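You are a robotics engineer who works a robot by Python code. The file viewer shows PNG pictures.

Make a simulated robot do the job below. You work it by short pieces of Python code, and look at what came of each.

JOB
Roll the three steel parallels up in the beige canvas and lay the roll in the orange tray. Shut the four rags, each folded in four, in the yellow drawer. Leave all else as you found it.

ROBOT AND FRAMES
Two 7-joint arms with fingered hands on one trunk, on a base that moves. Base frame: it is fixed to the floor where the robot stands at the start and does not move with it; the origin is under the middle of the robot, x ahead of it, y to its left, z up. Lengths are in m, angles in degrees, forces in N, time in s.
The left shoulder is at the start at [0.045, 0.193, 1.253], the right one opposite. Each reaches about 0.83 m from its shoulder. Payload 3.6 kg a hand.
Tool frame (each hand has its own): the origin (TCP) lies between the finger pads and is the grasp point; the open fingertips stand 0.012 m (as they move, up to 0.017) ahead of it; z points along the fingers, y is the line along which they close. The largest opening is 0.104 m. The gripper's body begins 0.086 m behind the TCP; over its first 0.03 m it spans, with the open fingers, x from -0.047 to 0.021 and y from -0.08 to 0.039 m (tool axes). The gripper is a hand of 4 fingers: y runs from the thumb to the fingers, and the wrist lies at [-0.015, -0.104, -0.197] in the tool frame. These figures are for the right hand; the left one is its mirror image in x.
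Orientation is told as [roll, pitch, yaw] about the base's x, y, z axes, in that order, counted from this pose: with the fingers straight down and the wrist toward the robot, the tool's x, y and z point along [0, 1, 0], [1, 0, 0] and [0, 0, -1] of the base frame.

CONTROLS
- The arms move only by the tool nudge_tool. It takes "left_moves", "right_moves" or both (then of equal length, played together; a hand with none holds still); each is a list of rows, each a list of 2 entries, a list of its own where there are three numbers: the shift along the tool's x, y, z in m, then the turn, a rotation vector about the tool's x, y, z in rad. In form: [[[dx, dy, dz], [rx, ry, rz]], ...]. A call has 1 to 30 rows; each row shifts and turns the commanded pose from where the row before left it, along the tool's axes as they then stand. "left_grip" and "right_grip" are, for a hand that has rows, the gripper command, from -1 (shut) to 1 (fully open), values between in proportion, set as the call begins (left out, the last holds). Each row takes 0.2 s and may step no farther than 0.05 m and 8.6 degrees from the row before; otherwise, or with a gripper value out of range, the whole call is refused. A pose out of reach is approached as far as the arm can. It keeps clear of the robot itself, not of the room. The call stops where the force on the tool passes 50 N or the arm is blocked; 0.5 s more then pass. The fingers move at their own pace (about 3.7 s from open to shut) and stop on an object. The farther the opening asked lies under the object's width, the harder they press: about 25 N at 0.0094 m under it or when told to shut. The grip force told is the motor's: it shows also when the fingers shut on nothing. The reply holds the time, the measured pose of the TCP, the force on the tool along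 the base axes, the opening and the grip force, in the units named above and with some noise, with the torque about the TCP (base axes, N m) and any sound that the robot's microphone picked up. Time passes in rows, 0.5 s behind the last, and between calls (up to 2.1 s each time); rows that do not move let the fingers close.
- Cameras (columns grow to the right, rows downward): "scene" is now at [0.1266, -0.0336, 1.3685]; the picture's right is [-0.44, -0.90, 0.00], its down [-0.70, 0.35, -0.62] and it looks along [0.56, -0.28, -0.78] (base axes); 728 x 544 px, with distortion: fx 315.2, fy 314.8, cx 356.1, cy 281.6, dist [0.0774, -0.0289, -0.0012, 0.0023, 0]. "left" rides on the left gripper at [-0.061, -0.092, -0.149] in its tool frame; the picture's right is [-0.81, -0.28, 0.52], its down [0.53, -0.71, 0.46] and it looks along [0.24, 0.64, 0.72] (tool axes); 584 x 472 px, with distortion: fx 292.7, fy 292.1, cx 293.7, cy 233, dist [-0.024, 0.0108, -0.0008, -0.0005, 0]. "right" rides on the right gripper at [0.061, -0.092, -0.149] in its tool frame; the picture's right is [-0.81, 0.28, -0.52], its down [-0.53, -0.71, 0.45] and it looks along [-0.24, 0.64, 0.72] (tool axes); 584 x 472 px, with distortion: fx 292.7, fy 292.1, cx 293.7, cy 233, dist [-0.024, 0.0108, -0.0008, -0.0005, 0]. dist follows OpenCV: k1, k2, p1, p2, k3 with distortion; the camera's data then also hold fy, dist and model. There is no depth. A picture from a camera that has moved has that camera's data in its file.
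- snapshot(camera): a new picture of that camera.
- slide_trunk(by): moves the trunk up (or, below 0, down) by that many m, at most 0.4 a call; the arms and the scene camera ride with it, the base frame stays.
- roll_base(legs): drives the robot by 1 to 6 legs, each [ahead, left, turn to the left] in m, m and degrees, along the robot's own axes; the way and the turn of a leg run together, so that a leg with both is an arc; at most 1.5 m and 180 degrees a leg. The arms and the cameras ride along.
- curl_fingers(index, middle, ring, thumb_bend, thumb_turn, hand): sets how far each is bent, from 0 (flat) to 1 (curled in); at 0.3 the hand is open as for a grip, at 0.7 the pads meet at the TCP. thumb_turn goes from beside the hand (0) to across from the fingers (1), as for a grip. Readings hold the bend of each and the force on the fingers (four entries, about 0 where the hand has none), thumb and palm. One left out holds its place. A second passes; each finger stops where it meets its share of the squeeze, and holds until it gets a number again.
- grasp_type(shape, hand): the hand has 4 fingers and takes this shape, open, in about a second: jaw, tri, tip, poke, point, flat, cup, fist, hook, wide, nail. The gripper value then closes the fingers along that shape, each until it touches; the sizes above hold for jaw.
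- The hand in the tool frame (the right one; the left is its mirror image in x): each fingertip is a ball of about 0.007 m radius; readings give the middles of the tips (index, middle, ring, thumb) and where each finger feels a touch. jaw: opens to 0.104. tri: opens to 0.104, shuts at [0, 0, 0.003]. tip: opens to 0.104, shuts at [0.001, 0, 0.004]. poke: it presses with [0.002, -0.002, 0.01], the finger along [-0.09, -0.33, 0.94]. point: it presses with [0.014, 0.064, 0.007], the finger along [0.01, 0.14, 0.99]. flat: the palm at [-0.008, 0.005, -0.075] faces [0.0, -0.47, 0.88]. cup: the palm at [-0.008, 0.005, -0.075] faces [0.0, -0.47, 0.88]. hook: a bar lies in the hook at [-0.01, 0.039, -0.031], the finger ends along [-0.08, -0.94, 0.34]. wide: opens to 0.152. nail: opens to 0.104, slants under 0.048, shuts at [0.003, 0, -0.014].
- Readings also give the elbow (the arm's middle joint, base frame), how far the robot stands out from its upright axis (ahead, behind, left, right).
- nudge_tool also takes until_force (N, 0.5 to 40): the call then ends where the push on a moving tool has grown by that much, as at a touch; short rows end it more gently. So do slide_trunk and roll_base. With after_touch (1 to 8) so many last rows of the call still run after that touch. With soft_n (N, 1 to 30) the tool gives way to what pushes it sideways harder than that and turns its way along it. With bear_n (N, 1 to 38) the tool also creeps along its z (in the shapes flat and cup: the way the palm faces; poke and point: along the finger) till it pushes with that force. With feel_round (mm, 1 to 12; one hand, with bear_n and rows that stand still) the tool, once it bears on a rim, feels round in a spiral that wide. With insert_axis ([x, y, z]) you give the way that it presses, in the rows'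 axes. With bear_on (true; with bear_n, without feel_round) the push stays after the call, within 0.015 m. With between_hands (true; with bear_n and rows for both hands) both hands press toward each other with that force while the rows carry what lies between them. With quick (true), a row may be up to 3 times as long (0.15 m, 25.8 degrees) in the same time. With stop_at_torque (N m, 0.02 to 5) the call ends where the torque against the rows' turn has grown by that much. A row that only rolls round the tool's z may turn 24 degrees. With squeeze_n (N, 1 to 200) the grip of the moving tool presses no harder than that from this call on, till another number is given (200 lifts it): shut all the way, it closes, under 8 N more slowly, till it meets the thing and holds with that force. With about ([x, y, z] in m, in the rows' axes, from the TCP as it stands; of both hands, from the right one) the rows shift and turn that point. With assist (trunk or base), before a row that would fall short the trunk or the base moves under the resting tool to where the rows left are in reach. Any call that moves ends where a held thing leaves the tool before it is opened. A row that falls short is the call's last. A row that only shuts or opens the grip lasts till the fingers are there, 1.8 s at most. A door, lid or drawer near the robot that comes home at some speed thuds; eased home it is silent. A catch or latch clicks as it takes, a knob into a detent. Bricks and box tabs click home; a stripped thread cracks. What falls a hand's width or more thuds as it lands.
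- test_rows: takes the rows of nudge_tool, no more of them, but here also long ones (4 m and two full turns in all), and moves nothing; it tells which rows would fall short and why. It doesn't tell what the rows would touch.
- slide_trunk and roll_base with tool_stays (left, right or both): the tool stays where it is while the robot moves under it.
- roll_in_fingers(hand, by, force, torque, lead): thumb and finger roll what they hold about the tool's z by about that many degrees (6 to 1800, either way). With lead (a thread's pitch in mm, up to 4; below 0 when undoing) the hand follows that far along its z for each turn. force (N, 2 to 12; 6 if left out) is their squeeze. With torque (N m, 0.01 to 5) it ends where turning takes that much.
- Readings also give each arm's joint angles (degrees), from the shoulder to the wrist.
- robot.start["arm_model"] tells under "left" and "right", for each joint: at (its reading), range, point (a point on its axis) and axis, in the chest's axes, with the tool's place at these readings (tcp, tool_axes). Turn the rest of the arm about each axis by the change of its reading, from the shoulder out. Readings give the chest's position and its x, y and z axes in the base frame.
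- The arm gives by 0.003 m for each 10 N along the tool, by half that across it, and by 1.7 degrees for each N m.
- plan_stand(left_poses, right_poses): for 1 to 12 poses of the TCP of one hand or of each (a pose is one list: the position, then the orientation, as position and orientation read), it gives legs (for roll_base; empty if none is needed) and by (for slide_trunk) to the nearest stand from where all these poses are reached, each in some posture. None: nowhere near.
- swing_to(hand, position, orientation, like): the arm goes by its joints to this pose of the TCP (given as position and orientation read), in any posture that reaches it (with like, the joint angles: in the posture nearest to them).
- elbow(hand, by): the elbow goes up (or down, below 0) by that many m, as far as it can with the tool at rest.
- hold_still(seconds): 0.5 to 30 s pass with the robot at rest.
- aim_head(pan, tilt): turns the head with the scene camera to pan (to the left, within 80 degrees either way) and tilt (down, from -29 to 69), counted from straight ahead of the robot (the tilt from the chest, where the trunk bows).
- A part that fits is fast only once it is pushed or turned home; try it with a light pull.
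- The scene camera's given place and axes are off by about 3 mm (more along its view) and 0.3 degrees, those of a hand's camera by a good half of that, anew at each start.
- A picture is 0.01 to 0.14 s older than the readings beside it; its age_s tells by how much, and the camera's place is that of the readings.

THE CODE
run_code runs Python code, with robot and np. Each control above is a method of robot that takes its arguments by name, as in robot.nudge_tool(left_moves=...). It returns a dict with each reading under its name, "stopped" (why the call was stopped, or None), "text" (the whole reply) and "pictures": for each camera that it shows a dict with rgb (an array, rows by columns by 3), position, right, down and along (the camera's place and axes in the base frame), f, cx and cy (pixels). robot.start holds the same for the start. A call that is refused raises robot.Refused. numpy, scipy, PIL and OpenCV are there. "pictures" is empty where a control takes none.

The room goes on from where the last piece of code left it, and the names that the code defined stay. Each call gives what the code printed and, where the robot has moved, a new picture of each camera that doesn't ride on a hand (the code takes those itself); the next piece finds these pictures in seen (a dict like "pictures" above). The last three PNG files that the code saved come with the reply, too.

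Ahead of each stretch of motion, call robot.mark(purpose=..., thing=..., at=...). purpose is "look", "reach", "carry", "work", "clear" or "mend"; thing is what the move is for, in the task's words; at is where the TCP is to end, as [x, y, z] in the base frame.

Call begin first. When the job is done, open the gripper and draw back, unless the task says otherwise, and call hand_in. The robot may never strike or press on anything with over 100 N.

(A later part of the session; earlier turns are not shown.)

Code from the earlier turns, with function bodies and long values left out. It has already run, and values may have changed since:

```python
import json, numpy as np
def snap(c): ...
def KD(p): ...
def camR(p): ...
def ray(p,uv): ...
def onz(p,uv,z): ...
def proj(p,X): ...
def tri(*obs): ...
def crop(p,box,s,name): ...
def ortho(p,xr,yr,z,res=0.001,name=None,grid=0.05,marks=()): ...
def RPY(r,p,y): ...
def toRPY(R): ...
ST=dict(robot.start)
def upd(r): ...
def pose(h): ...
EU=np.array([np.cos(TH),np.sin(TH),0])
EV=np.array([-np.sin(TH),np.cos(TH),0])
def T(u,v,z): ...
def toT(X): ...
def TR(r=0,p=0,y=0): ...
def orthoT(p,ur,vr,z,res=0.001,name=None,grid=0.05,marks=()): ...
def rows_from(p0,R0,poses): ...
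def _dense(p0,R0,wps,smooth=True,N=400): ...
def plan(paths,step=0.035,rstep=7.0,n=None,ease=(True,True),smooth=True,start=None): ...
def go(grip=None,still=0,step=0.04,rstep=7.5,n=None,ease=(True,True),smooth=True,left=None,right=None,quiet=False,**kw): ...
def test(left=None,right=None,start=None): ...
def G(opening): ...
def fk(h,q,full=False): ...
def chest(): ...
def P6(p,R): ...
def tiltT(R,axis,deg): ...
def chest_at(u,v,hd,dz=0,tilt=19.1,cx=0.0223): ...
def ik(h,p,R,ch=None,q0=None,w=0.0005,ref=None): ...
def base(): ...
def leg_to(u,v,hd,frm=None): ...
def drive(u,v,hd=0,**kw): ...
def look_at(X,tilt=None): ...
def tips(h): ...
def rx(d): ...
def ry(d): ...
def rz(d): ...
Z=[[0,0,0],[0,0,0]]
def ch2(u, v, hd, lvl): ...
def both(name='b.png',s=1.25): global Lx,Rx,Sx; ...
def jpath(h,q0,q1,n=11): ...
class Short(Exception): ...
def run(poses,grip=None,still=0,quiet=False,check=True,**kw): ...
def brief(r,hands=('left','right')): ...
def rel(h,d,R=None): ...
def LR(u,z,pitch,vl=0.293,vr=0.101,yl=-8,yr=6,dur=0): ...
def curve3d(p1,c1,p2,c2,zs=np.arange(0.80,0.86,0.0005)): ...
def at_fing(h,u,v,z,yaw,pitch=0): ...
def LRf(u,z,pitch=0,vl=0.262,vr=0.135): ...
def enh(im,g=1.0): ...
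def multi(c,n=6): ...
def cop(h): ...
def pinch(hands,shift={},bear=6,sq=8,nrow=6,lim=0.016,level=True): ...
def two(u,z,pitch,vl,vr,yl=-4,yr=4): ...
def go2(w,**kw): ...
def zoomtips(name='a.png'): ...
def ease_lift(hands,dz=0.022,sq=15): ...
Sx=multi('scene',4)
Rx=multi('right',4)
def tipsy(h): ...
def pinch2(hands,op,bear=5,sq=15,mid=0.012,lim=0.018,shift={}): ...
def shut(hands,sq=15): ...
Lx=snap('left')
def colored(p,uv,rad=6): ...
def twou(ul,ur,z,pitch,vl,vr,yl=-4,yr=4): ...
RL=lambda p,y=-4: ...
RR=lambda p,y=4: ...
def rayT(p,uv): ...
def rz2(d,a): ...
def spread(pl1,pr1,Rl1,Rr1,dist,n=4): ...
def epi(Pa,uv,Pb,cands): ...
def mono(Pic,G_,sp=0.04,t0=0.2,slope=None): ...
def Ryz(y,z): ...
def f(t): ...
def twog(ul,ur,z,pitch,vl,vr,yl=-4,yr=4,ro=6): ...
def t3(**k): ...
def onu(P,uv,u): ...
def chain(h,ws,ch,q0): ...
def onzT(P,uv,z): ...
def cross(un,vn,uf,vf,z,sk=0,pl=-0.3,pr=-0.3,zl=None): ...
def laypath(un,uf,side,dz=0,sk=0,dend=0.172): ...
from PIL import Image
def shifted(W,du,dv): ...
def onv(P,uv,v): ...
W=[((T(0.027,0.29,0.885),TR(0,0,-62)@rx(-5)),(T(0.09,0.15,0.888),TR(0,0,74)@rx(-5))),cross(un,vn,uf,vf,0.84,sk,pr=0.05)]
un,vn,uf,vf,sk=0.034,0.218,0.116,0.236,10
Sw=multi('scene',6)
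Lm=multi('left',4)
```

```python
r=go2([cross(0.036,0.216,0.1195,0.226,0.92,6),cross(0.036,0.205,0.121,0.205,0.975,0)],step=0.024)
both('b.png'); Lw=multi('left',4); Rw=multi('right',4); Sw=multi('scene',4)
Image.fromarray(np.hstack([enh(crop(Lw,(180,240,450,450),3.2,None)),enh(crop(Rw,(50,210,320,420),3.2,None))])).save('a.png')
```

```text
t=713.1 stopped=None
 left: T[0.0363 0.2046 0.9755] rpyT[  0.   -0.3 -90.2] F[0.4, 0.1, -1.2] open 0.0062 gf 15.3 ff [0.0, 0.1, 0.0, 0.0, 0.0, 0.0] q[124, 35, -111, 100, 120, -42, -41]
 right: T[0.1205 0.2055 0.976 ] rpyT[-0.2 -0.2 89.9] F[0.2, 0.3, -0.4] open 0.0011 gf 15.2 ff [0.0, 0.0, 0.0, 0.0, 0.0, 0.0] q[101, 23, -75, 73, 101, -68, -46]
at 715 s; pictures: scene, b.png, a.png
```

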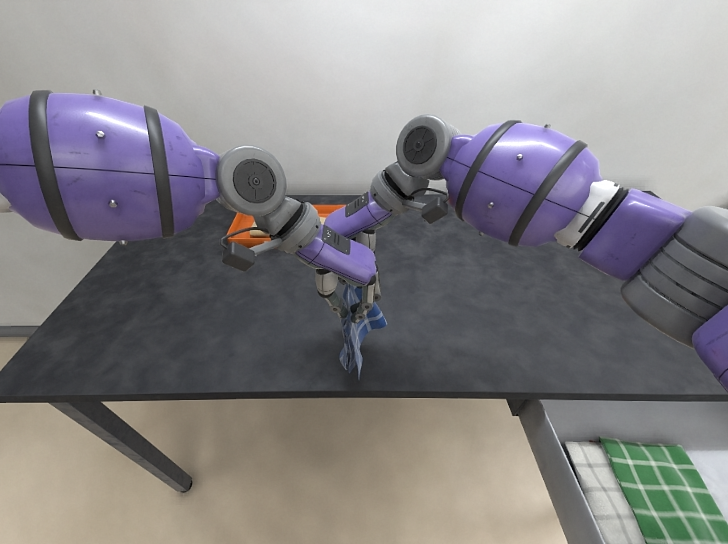

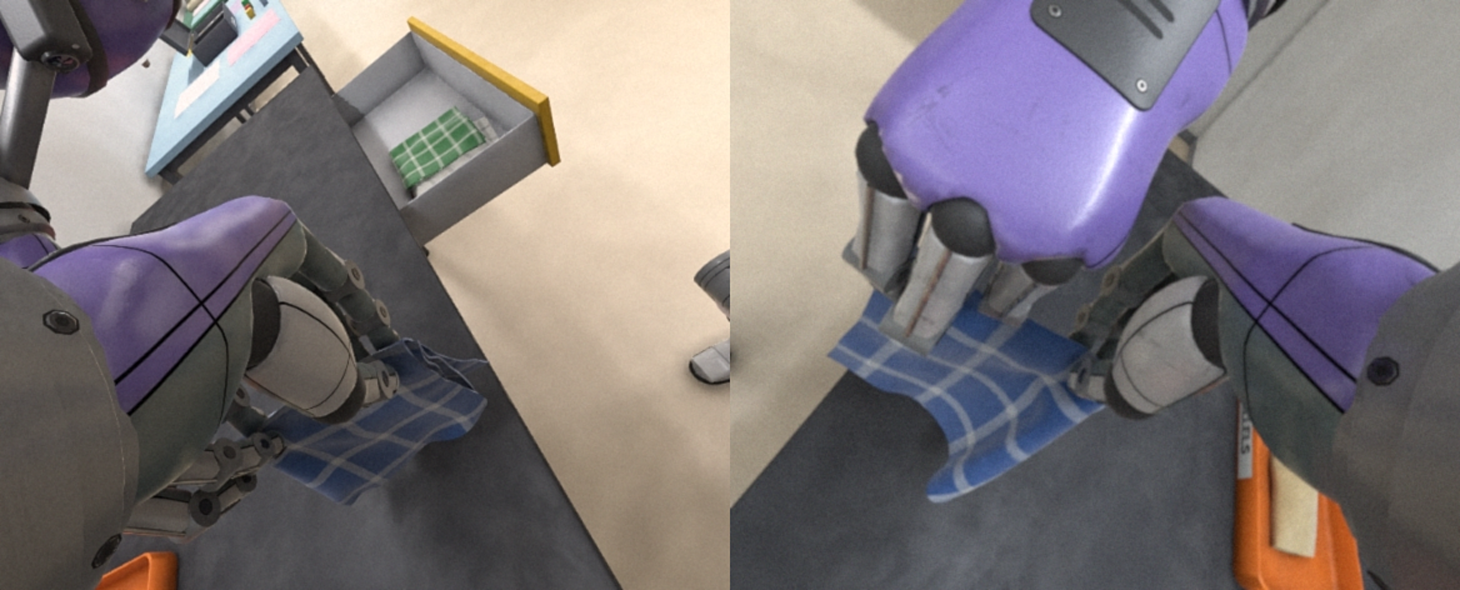

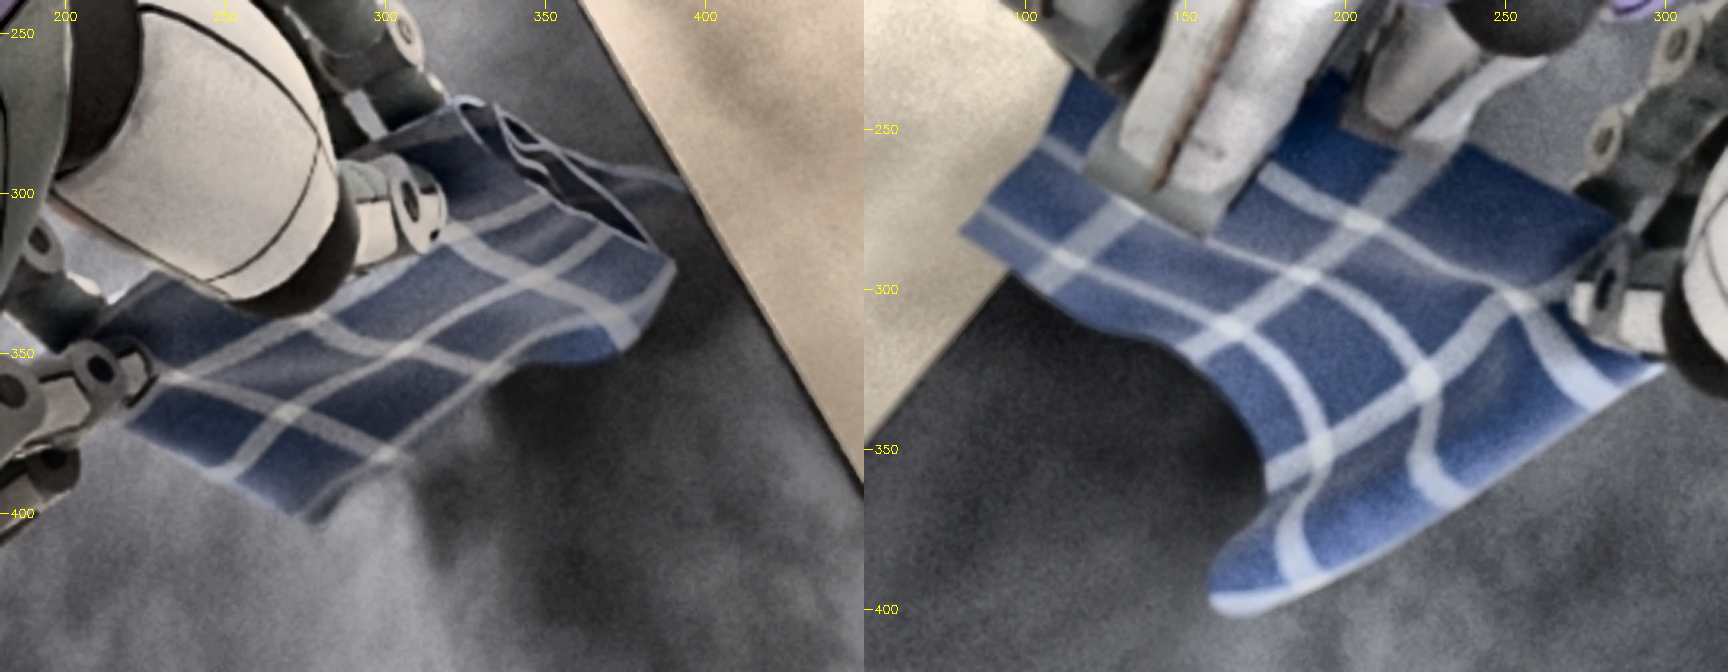

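```python
print([onzT(Lw,p,0.835) for p in[(278,403),(310,383),(340,355),(374,350),(390,323),(393,298)]],'\n',[onzT(Rw,p,0.835) for p in[(160,397),(175,365),(150,322),(120,312),(80,282)]])
un,uf=-0.155,-0.070
bu,bv,_=base()
W=[cross(-0.06,-0.33,0.025,-0.33,0.972),cross(-0.14,-0.44,-0.055,-0.44,0.93)]+[cross(un,v,uf,v,z) for v,z in[(-0.485,0.85),(-0.48,0.808),(-0.45,0.792),(-0.41,0.783),(-0.36,0.766),(-0.27,0.694)]]
for tv in(-0.26,-0.30):
    Ws=shifted(W,bu+0.44,bv-tv); print(tv); test(left=[a for a,b in Ws],right=[b for a,b in Ws])
```

```text
[array([0.1555, 0.2226, 0.835 ]), array([0.1138, 0.2187, 0.835 ]), array([0.0733, 0.2076, 0.835 ]), array([0.0397, 0.2176, 0.835 ]), array([0.0142, 0.2021, 0.835 ]), array([-0.0001,  0.1819,  0.835 ])] 
 [array([0.1004, 0.1403, 0.835 ]), array([0.099 , 0.1661, 0.835 ]), array([0.0613, 0.1886, 0.835 ]), array([0.0356, 0.185 , 0.835 ]), array([-0.005 ,  0.1922,  0.835 ])]
-0.26
every row is in reach
-0.3
every row is in reach
at 716 s; pictures: scene
```

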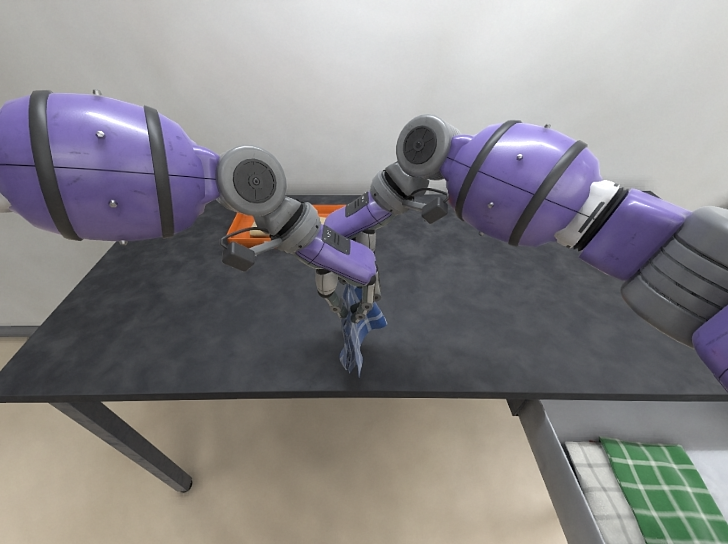

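```python
robot.mark(purpose='carry',thing='blue rag',at=[float(x) for x in T(un,-0.275,0.694)])
r=drive(-0.443,-0.27,0)
r=upd(robot.aim_head(pan=-5,tilt=57))
un,uf=-0.156,-0.069
W=[cross(-0.06,-0.335,0.026,-0.335,0.972),cross(-0.145,-0.43,-0.058,-0.43,0.925),cross(un,-0.478,uf,-0.478,0.85),cross(un,-0.478,uf,-0.478,0.815)]
r=go2(W,step=0.026)
both('b.png')
print([onzT(Lx,p,0.675) for p in[(278,403),(374,350)]],[onzT(Rx,p,0.675) for p in[(160,397)]])
```

```text
t=720.2 stopped=None
 left: T[ 0.0225 -0.2549  0.9751] rpyT[  0.   -0.3 -90.1] F[0.2, 0.2, -0.9] open 0.0062 gf 14.9 ff [0.0, 0.1, 0.0, 0.1, 0.0, 0.1] q[124, 35, -111, 100, 120, -42, -41]
 right: T[ 0.1068 -0.2539  0.9756] rpyT[-0.1 -0.2 90. ] F[0.1, 0.4, -0.2] open 0.0011 gf 14.8 ff [0.0, 0.0, 0.0, 0.0, 0.0, 0.1] q[101, 23, -75, 73, 101, -68, -46]
base [-0.447 -0.261 -0.16 ] out [0.62, 0.26, 0.42, 0.36]
t=725.2 stopped=None
 left: T[-0.1557 -0.4782  0.8147] rpyT[  0.   -0.4 -90.2] F[1.5, -0.1, -0.8] open 0.0062 gf 14.5 ff [0.0, 0.0, 0.1, 0.0, 0.0, 0.0] q[98, -1, -113, 99, 52, -36, 27]
 right: T[-0.0691 -0.4776  0.8149] rpyT[-0.1 -0.2 90. ] F[-1.0, 0.7, -0.3] open 0.001 gf 15.1 ff [0.0, 0.0, 0.1, 0.0, 0.0, 0.0] q[73, 68, -78, 106, 104, -50, -68]
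[array([-0.037 , -0.4605,  0.675 ]), array([-0.1525, -0.4654,  0.675 ])] [array([-0.0891, -0.5431,  0.675 ])]
at 725 s; pictures: scene, b.png
```

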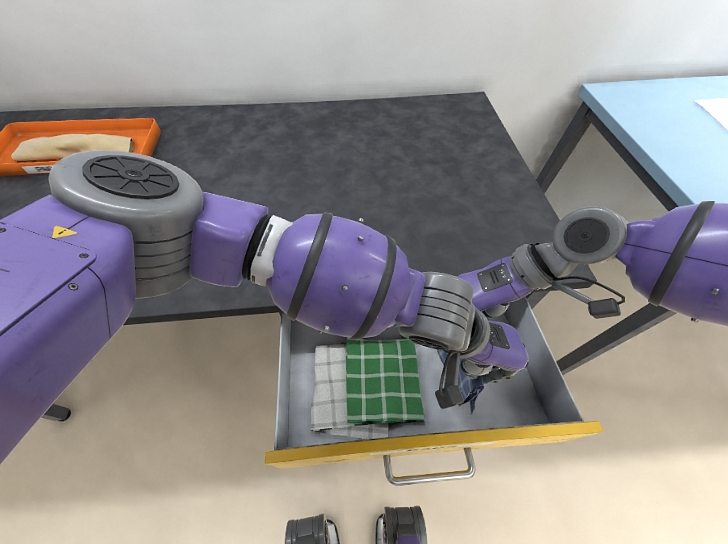

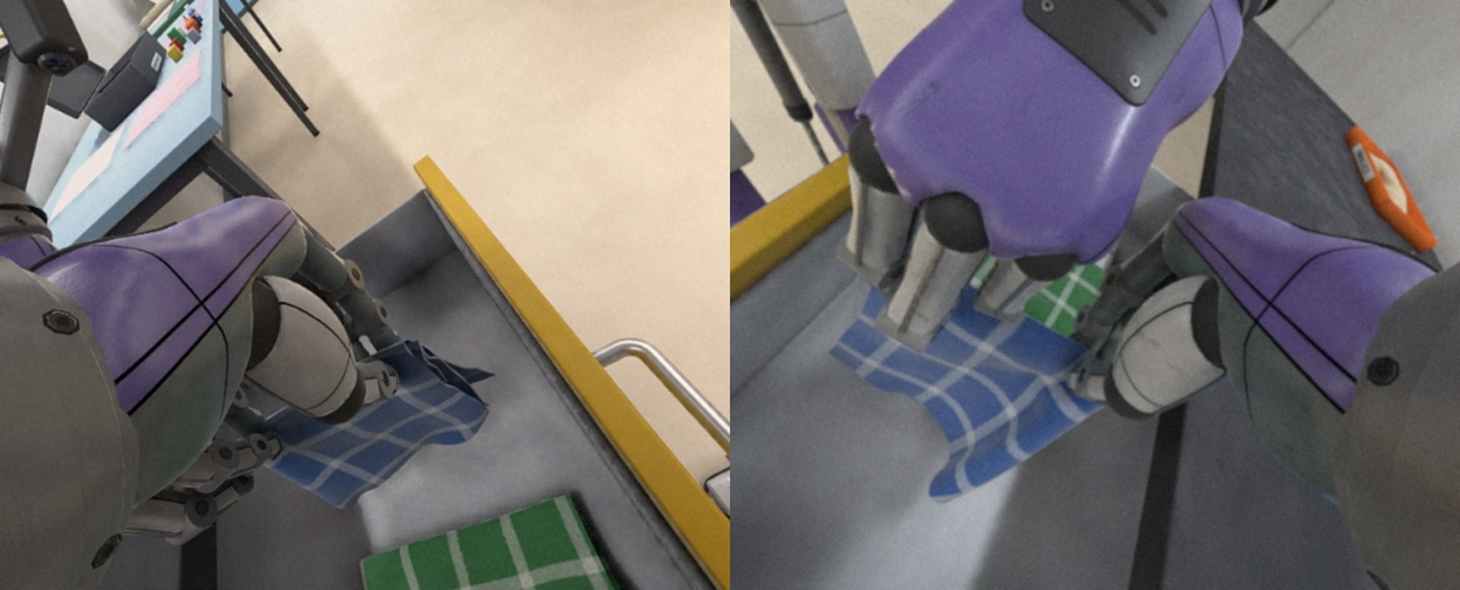

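```python
r=go2([cross(un,v,uf,v,z) for v,z in[(-0.45,0.794),(-0.41,0.783),(-0.355,0.764)]],step=0.014)
both('b.png'); Rw=multi('right',4)
orthoT(Rw,(-0.23,0.02),(-0.50,-0.25),0.662,0.0004,'o.png')
```

```text
t=728.2 stopped=None
 left: T[-0.1562 -0.3549  0.7642] rpyT[ -0.1  -0.5 -90.2] F[1.9, -0.1, -1.0] open 0.0062 gf 14.9 ff [0.1, 0.2, 0.1, 0.0, 0.0, 0.0] q[94, 19, -120, 110, 41, -30, 25]
 right: T[-0.0691 -0.3551  0.7645] rpyT[-0.2 -0.2 90. ] F[-1.7, 0.6, -0.4] open 0.001 gf 14.5 ff [0.1, 0.0, 0.0, 0.0, 0.0, 0.1] q[73, 50, -84, 104, 84, -42, -47]
at 728 s; pictures: scene, b.png, o.png
```

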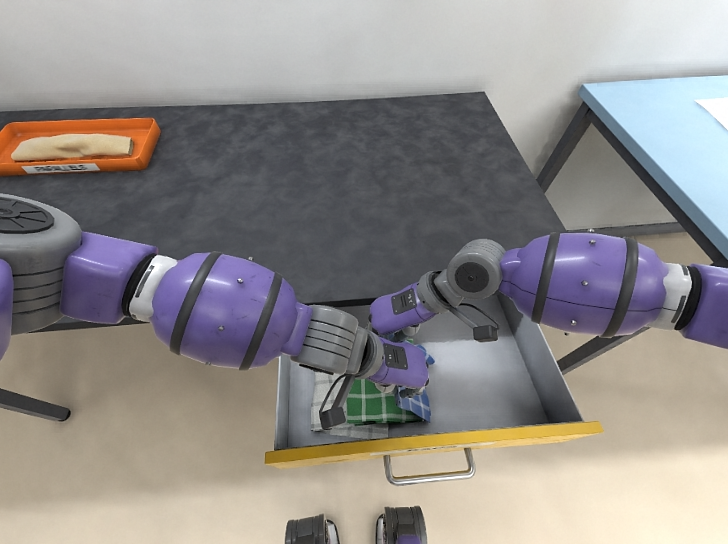

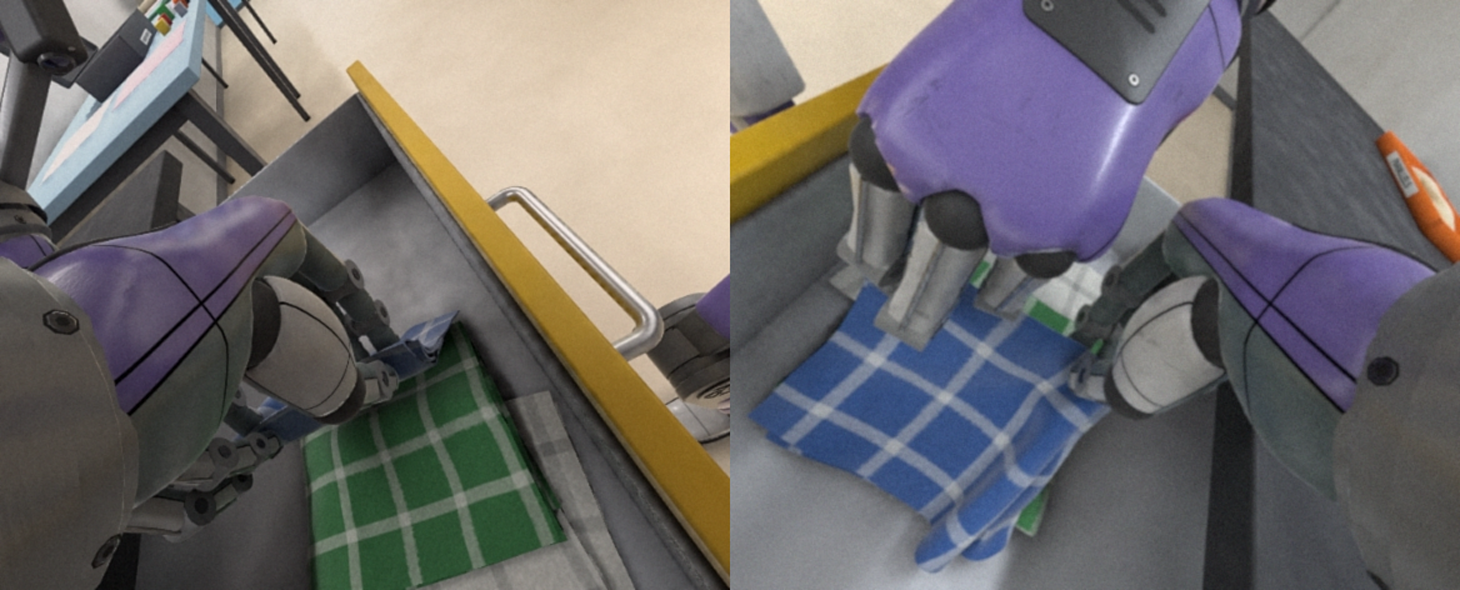

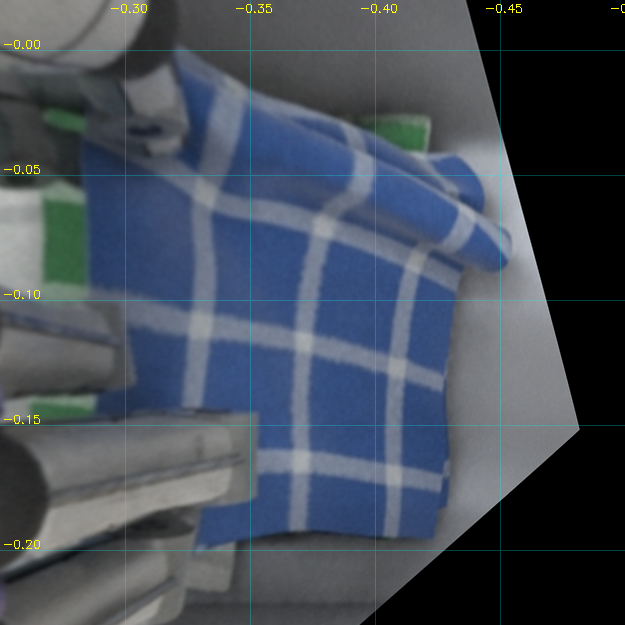

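```python
r=go2([cross(un-0.003,-0.322,uf-0.003,-0.322,0.738),cross(un-0.006,-0.292,uf-0.006,-0.292,0.708),cross(un-0.007,-0.277,uf-0.007,-0.277,0.692)],step=0.016)
both('b.png'); Rw=multi('right',4); Sw=multi('scene',4)
crop(Sw,(300,320,450,450),7,'c1.png')
```

```text
t=730.3 stopped=None
 left: T[-0.1635 -0.2763  0.6929] rpyT[  0.1   0.  -89.7] F[2.4, -0.7, -0.3] open 0.0062 gf 15.3 ff [0.0, 0.0, 0.1, 0.0, 0.0, 0.1] q[87, 29, -124, 105, 33, -20, 20]
 right: T[-0.0762 -0.2762  0.6919] rpyT[ 0.4 -0.4 90. ] F[-2.0, 0.5, -0.2] open 0.001 gf 15.2 ff [0.1, 0.0, 0.1, 0.0, 0.0, 0.0] q[68, 34, -88, 90, 77, -37, -43]
at 730 s; pictures: scene, b.png, c1.png
```

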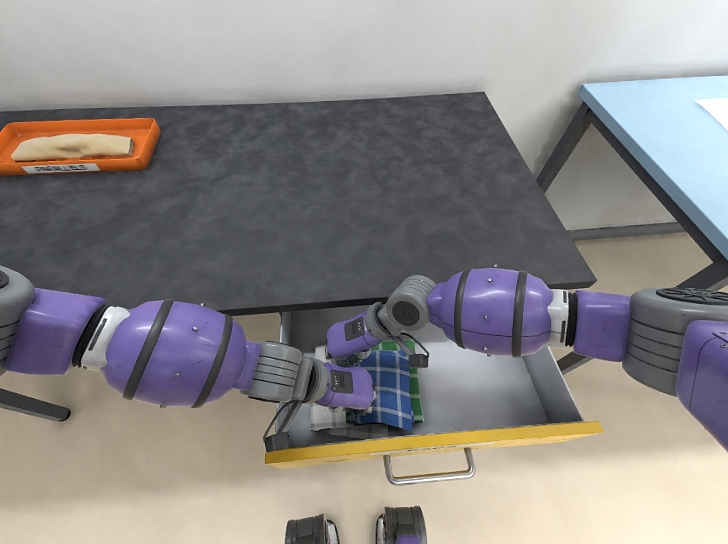

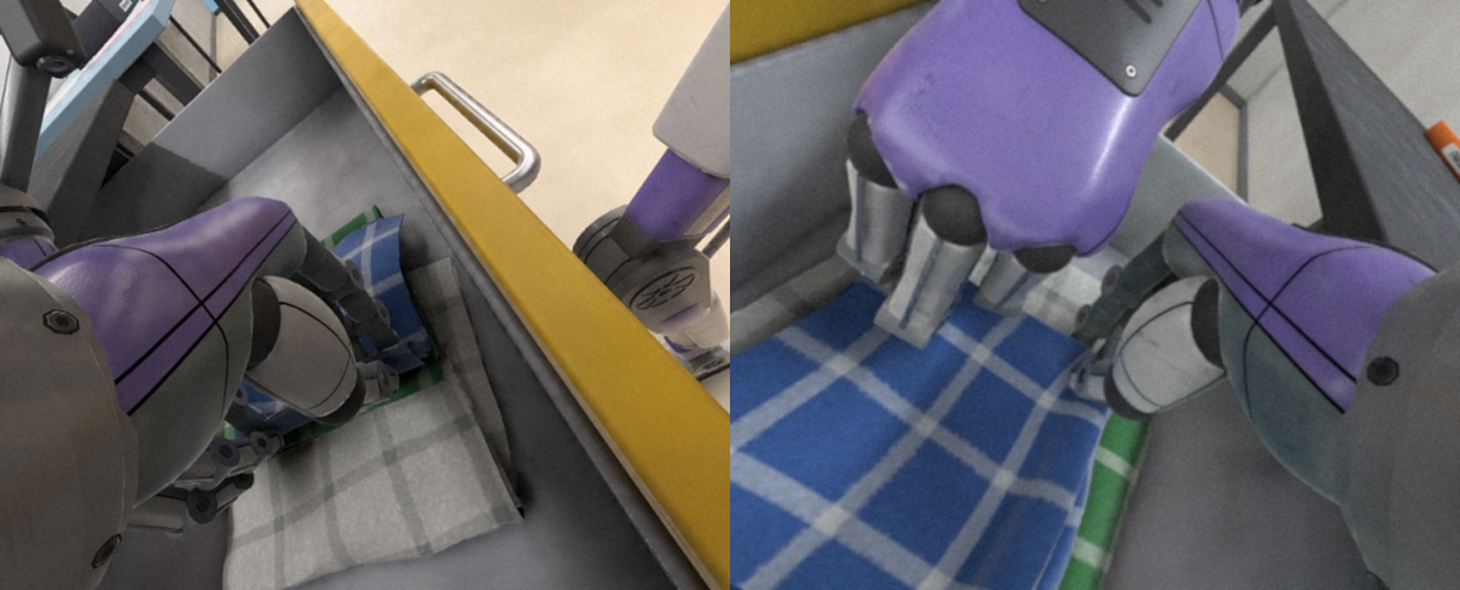

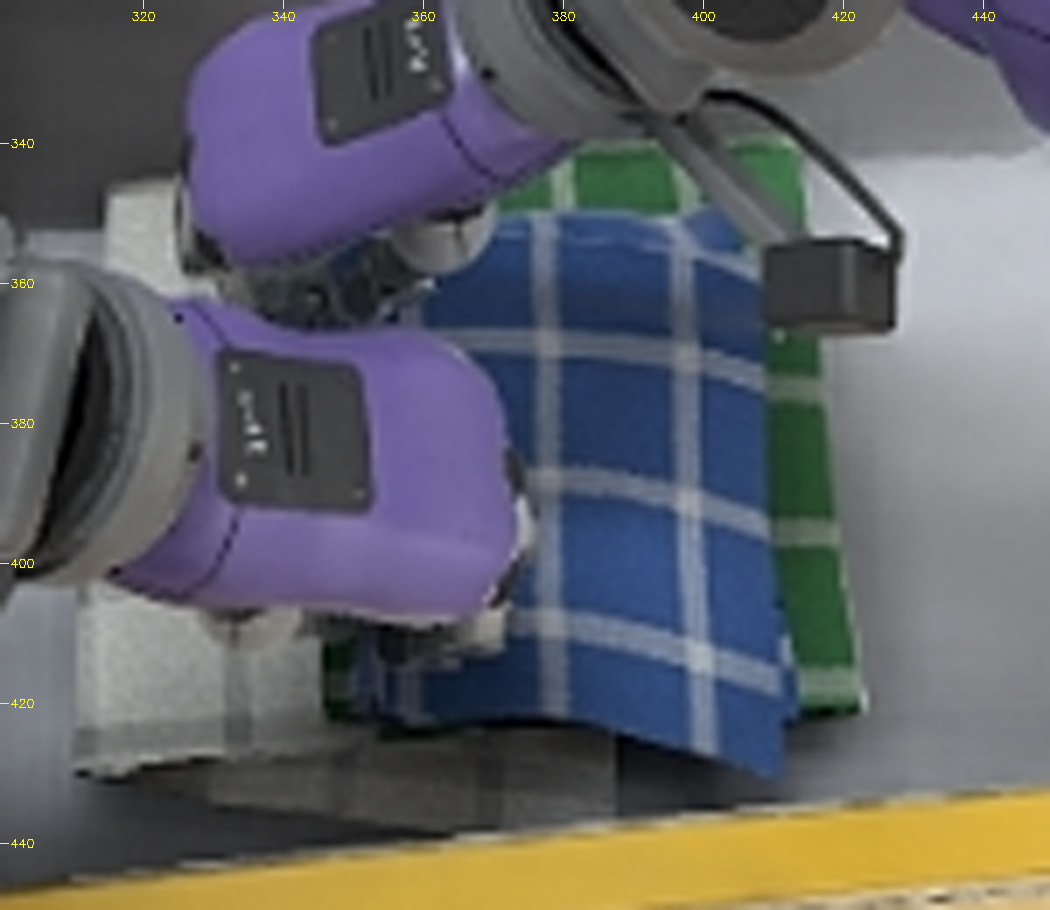

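```python
un,uf=-0.163,-0.076
robot.mark(purpose='clear',thing='blue rag',at=[float(x) for x in T(-0.13,-0.05,0.89)])
r=go2([cross(un,-0.272,uf,-0.272,0.694)],n=4,grip=G(0.028))
r=go2([cross(un,-0.256,uf,-0.256,0.718),cross(un,-0.252,uf,-0.252,0.78)],step=0.025)
both('b.png')
```

```text
t=731.5 stopped=None
 left: T[-0.1629 -0.2722  0.6938] rpyT[ -0.1  -0.3 -90.1] F[0.2, 0.1, -0.8] open 0.0274 gf 0.0 ff [0.0, 0.1, 0.0, 0.1, 0.0, 0.1] q[88, 30, -125, 105, 33, -19, 19]
 right: T[-0.0752 -0.2728  0.6946] rpyT[-0.3 -0.4 90. ] F[0.0, 0.2, -0.2] open 0.0274 gf 0.1 ff [0.0, 0.0, 0.0, 0.0, 0.0, 0.1] q[68, 33, -88, 91, 75, -37, -42]
t=732.9 stopped=None
 left: T[-0.1639 -0.2516  0.7802] rpyT[ -0.1  -0.3 -90.1] F[0.4, 0.3, -0.8] open 0.0272 gf 0.1 ff [0.0, 0.0, 0.0, 0.0, 0.0, 0.0] q[102, 37, -128, 122, 38, -24, 21]
 right: T[-0.0762 -0.2525  0.7797] rpyT[ 0.2 -0.4 89.9] F[0.1, 0.2, -0.4] open 0.0274 gf 0.1 ff [0.1, 0.0, 0.1, 0.0, 0.1, 0.0] q[74, 36, -85, 105, 70, -46, -27]
at 733 s; pictures: scene, b.png
```

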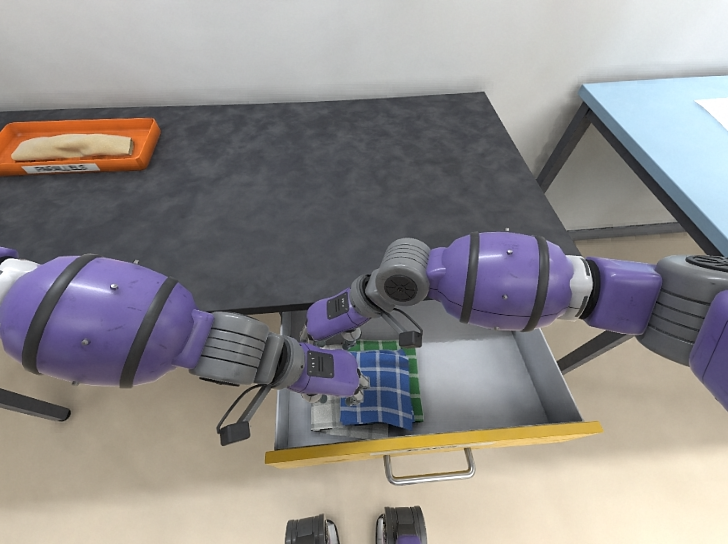

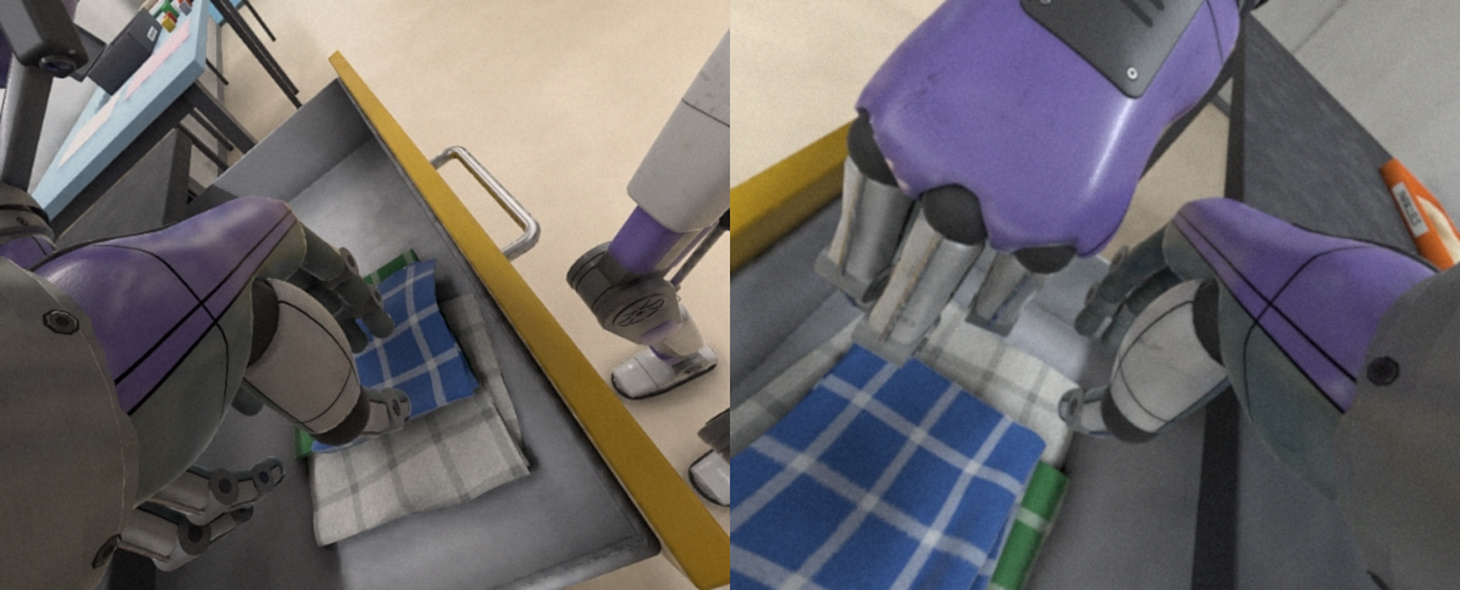

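```python
robot.mark(purpose='reach',thing='yellow drawer',at=[float(x) for x in T(-0.277,-0.397,0.683)])
wl=[(T(-0.15,-0.19,0.85),TR(0,0,-78)@rx(-3)),(T(-0.06,-0.06,0.905),TR(0,0,-42)@rx(-14))]
wr=[(T(-0.09,-0.33,0.845),TR(0,0,76)@rx(-4)),(T(-0.125,-0.50,0.86),TR(0,0,38)@rx(-14))]
test(left=wl,right=wr)
Lh=Lx; Sh=Sx
r=go(left=wl,right=wr,step=0.035,rstep=7,grip={'right':G(0.034)})
Sw=multi('scene',8); Lw=multi('left',3); Rw=multi('right',3)
orthoT(Sw,(-0.32,0.02),(-0.52,-0.12),0.668,0.0004,'o.png'); both('b.png')
```

```text
every row is in reach
t=735.5 stopped=None
 left: T[-0.0606 -0.0605  0.905 ] rpyT[  0.1 -14.2 -41.9] F[0.3, 0.1, -0.8] open 0.0272 gf 0.1 ff [0.0, 0.1, 0.1, 0.1, 0.1, 0.0] q[111, 87, -120, 134, 40, -18, 31]
 right: T[-0.1257 -0.4996  0.8606] rpyT[ -0.1 -14.   37.7] F[0.3, 0.2, -0.2] open 0.0325 gf 0.0 ff [0.1, 0.1, 0.1, 0.0, 0.1, 0.0] q[46, 95, -73, 136, -24, -14, 85]
at 735 s; pictures: scene, o.png, b.png
```

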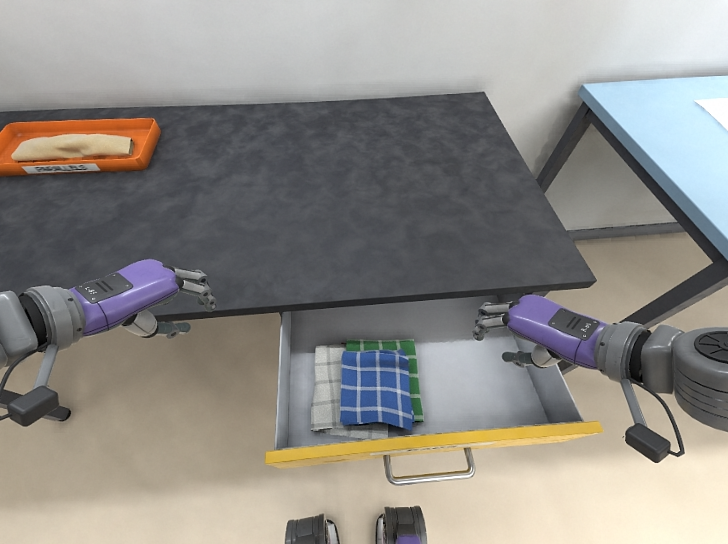

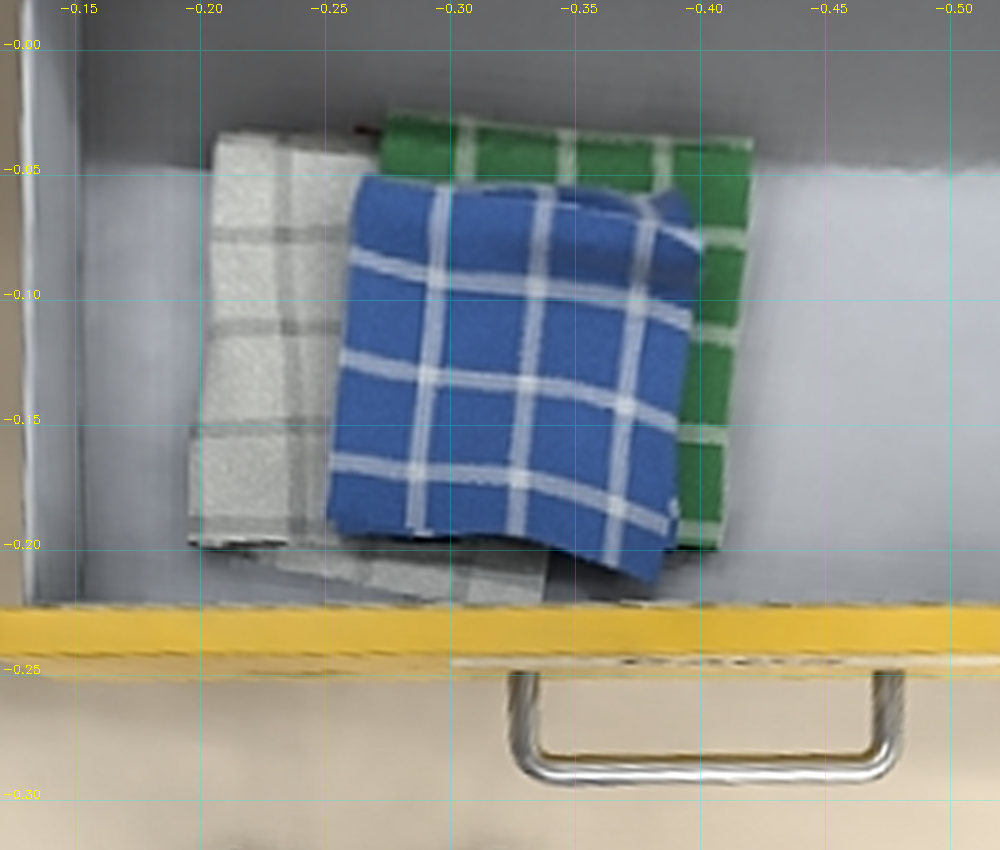

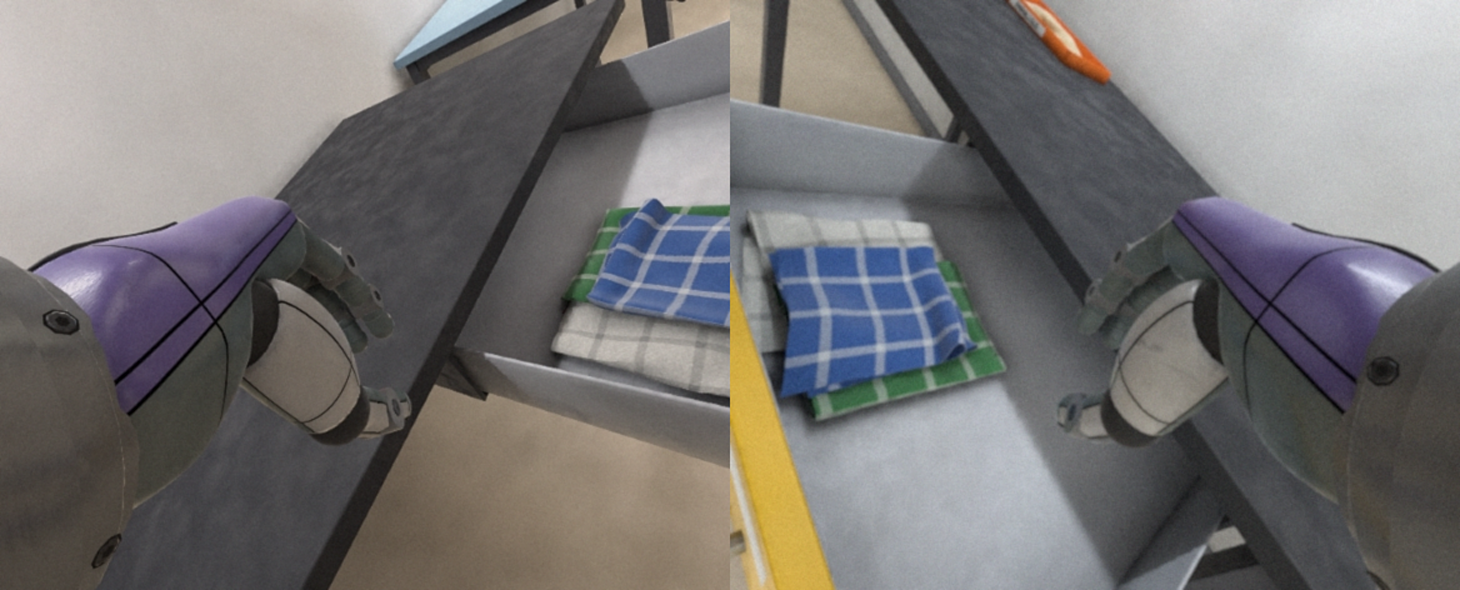

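```python
r=drive(-0.55,-0.16,0)
RH=TR(0,0,0)@rx(-55); tg=T(-0.278,-0.397,0.6835)
w=[(T(-0.29,-0.402,0.795),TR(0,0,12)@rx(-34)),(tg-0.042*RH[:,2],RH)]
test(right=w+[(tg,RH),(tg+0.256*EU,RH)])
print(chain('right',w+[(tg,RH),(tg+0.256*EU,RH)],None,None))
```

```text
t=737.4 stopped=None
 left: T[-0.165   0.0432  0.905 ] rpyT[  0.1 -14.2 -41.7] F[0.2, 0.2, -0.8] open 0.0272 gf 0.1 ff [0.0, 0.0, 0.0, 0.1, 0.1, 0.1] q[111, 87, -120, 133, 40, -18, 31]
 right: T[-0.2282 -0.3959  0.8607] rpyT[ -0.2 -14.   38. ] F[0.0, 0.4, -0.3] open 0.0325 gf 0.0 ff [0.1, 0.0, 0.0, 0.0, 0.0, 0.0] q[46, 95, -73, 136, -24, -14, 85]
base [-0.55  -0.165  0.44 ] out [0.43, 0.26, 0.57, 0.57]
every row is in reach
[([23, 77, -86, 125, -82, -67, 128], 0.0, 0.0), ([16, 47, -86, 85, -96, -94, 142], 0.0, 0.0), ([20, 43, -85, 78, -95, -90, 146], 0.0, 0.0), ([46, 31, -80, 54, -88, -64, 155], 0.0, 0.0)]
at 737 s; pictures: scene
```

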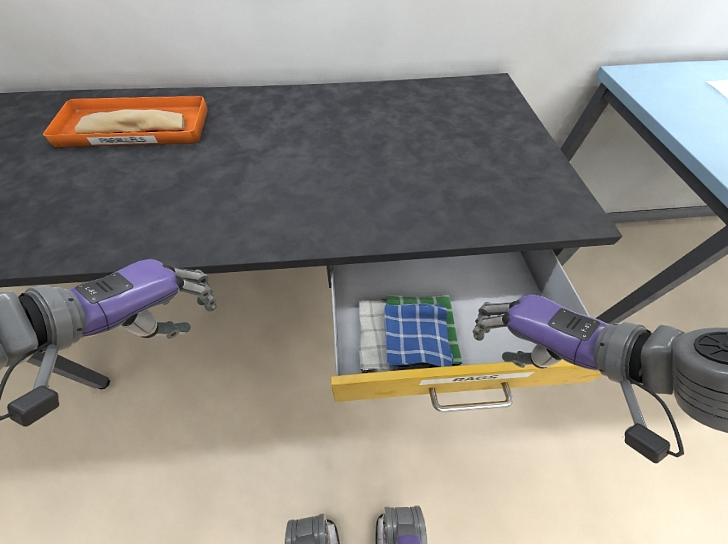

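```python
r=go(right=w,step=0.03,rstep=6.5)
Rw=multi('right',3); Sw=multi('scene',3)
bar=T(-0.284,-0.397,0.688)
a=crop(Rw,(130,200,370,410),4,None); b=crop(Sw,(410,340,530,460),7,None); Image.fromarray(np.hstack([a,b])).save('a.png')
print([np.round(proj(Rw,bar+EV*d),0) for d in(-0.03,0,0.03,0.06)],[np.round(proj(Sw,bar+EV*d),0) for d in(-0.06,0,0.06)])
```

```text
t=739.9 stopped=None
 right: T[-0.3124 -0.3968  0.7076] rpyT[  0.2 -54.9  -0.3] F[0.3, 0.1, -0.1] open 0.0325 gf 0.0 ff [0.0, 0.1, 0.0, 0.1, 0.0, 0.0] q[24, 47, -98, 85, -91, -100, 142]
[array([298., 323.]), array([264., 304.]), array([228., 284.]), array([188., 262.])] [array([504., 402.]), array([472., 404.]), array([440., 407.])]
at 740 s; pictures: scene, a.png
```

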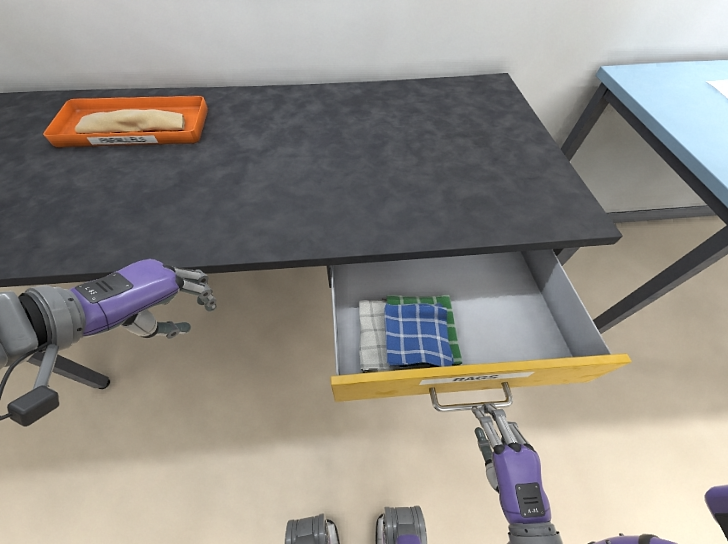

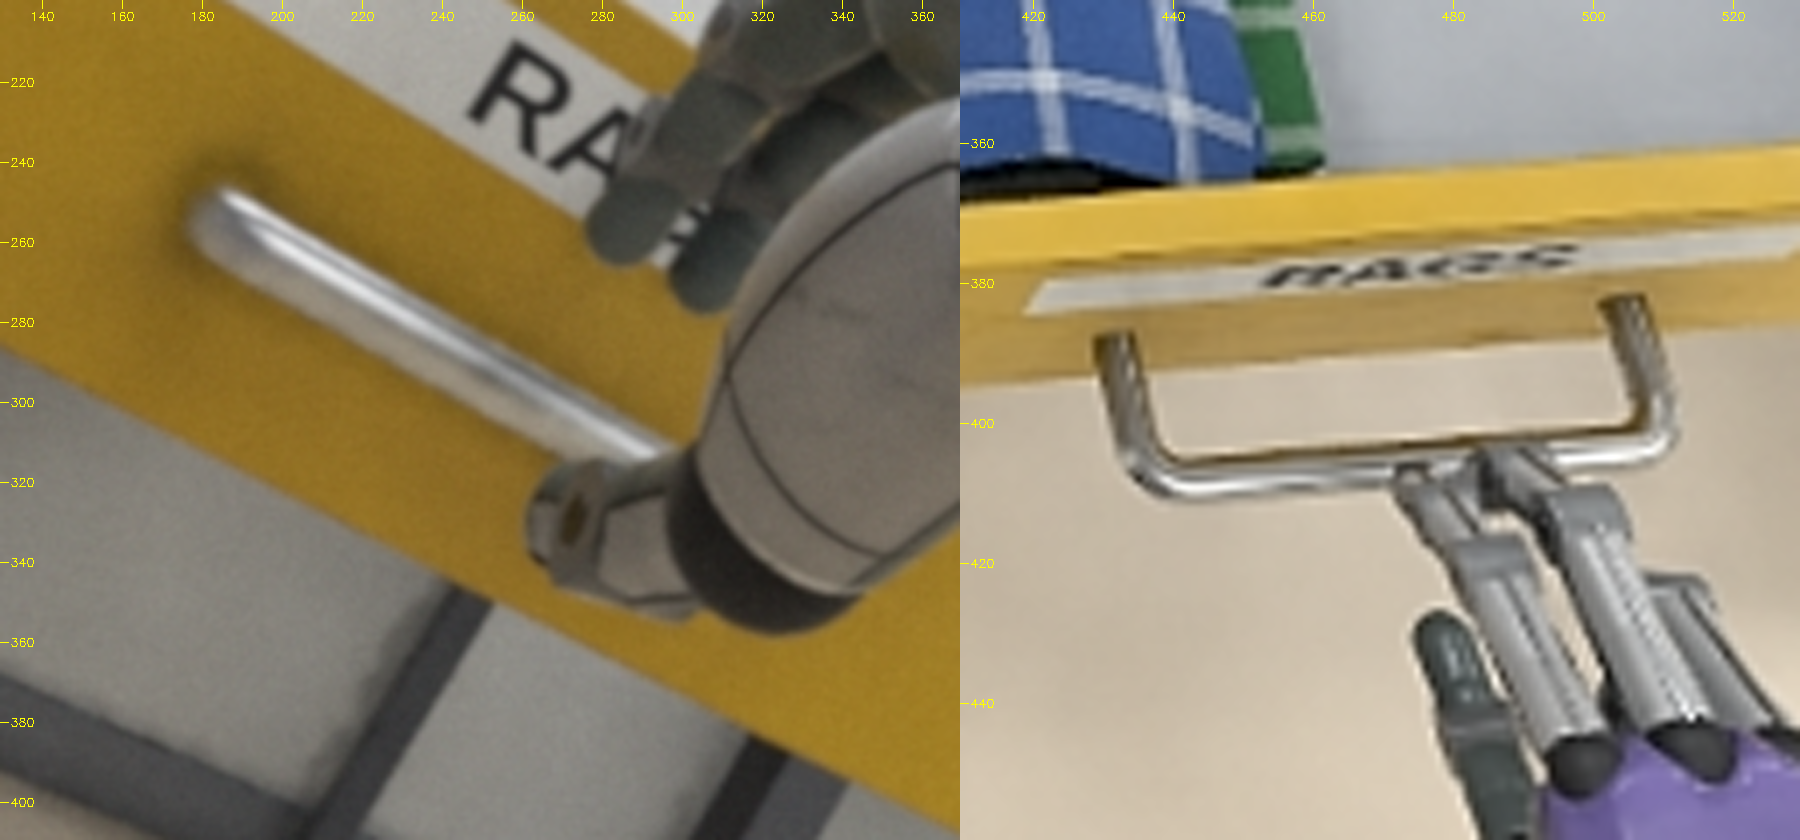

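```python
bar=T(-0.286,-0.397,0.691); tg=bar+0.004*RH[:,2]
r=go(right=[(tg,RH)],step=0.015)
r=upd(robot.nudge_tool(right_moves=[Z],right_grip=-1,squeeze_n=22)); brief(r,('right',)); print(tipsy('right'))
robot.mark(purpose='work',thing='yellow drawer',at=[float(x) for x in tg+0.257*EU])
p,R=pose('right'); d=R.T@EU; u_start=toT(p)[0]
steps=[0.004,0.008,0.012,0.016]+[0.02]*8+[0.016,0.012,0.007]
print(sum(steps))
r=upd(robot.nudge_tool(right_moves=[[(d*s).tolist(),[0,0,0]] for s in steps],soft_n=5)); brief(r,('right',)); print(r['text'][:900]); print(tipsy('right'))
both('b.png')
```

```text
t=741.0 stopped=None
 right: T[-0.2825 -0.3968  0.6883] rpyT[  0.1 -55.1  -0.1] F[0.1, 0.3, -0.2] open 0.0325 gf 0.0 ff [0.0, 0.0, 0.1, 0.1, 0.0, 0.0] q[26, 44, -96, 79, -89, -96, 145]
t=742.9 stopped=None
 right: T[-0.281  -0.397   0.6875] rpyT[  0.1 -55.   -0.1] F[4.7, -0.4, -0.3] open 0.0055 gf 22.1 ff [10.5, 9.2, 0.0, 0.0, 19.8, 0.0] q[26, 44, -96, 79, -89, -96, 145]
[[0.0112, 0.0042], [0.0098, 0.0034], [-0.0078, 0.0025]]
0.23500000000000001
t=744.4 stopped=stopped in row 5 (right hand): the held thing left the tool; the commanded pose is now the measured one
 right: T[-0.2517 -0.3976  0.6811] rpyT[ -0.1 -54.7   0.3] F[6.9, -1.2, -3.0] open 0.0013 gf 21.9 ff [9.6, 0.1, 0.0, 0.0, 19.9, 0.0] q[28, 43, -94, 77, -88, -92, 146]
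clock: 744.4
left_position: [0.5017, 0.0728, 0.9049]
left_orientation: [0.1, -14.2, -52.4]
left_force: [0.3, 0.2, -0.9]
left_wrist_torque: [-0.13, -0.03, -0.04]
left_opening: 0.0272
left_grasp_force: 0.0
left_shape: tri
left_bend: [0.59, 0.59, 0.95, 0.59, 1.0]
left_finger forces: [0.0, 0.0, 0.0, 0.0, 0.1, 0.1]
left_fingertips: [[-0.0073, 0.0209, 0.0033], [0.009, 0.0211, 0.0041], [0.0248, -0.0063, -0.0552], [-0.0001, -0.0211, 0.003]]
left_joint angles: [111.2, 87.1, -120.1, 133.4, 39.9, -17.6, 30.8]
left_elbow: [0.276, 0.4181, 1.195]
right_position: [0.3336, -0.3437, 0.6811]
right_orientation: [-0.1, -54.7, -10.4]
right_force: [6.9, -1.2, -3.0]
right_wrist_torque: [0.02, -0.07, -0.06]
right_opening: 0.0013
right_grasp_force: 21.9
right_shape: tri
right_bend: [0.71, 0.72, 1.0, 0.71, 1.0]
right_finger forces: [9.6, 0.1, 0.0, 0.0, 19.9, 0.0]
right_fingertips: [[0.0067, 0.0061, 0.0029], [-0.0
[[0.0061, 0.0029], [0.0017, -0.0003], [-0.0032, 0.0008]]
at 745 s; pictures: scene, b.png
```

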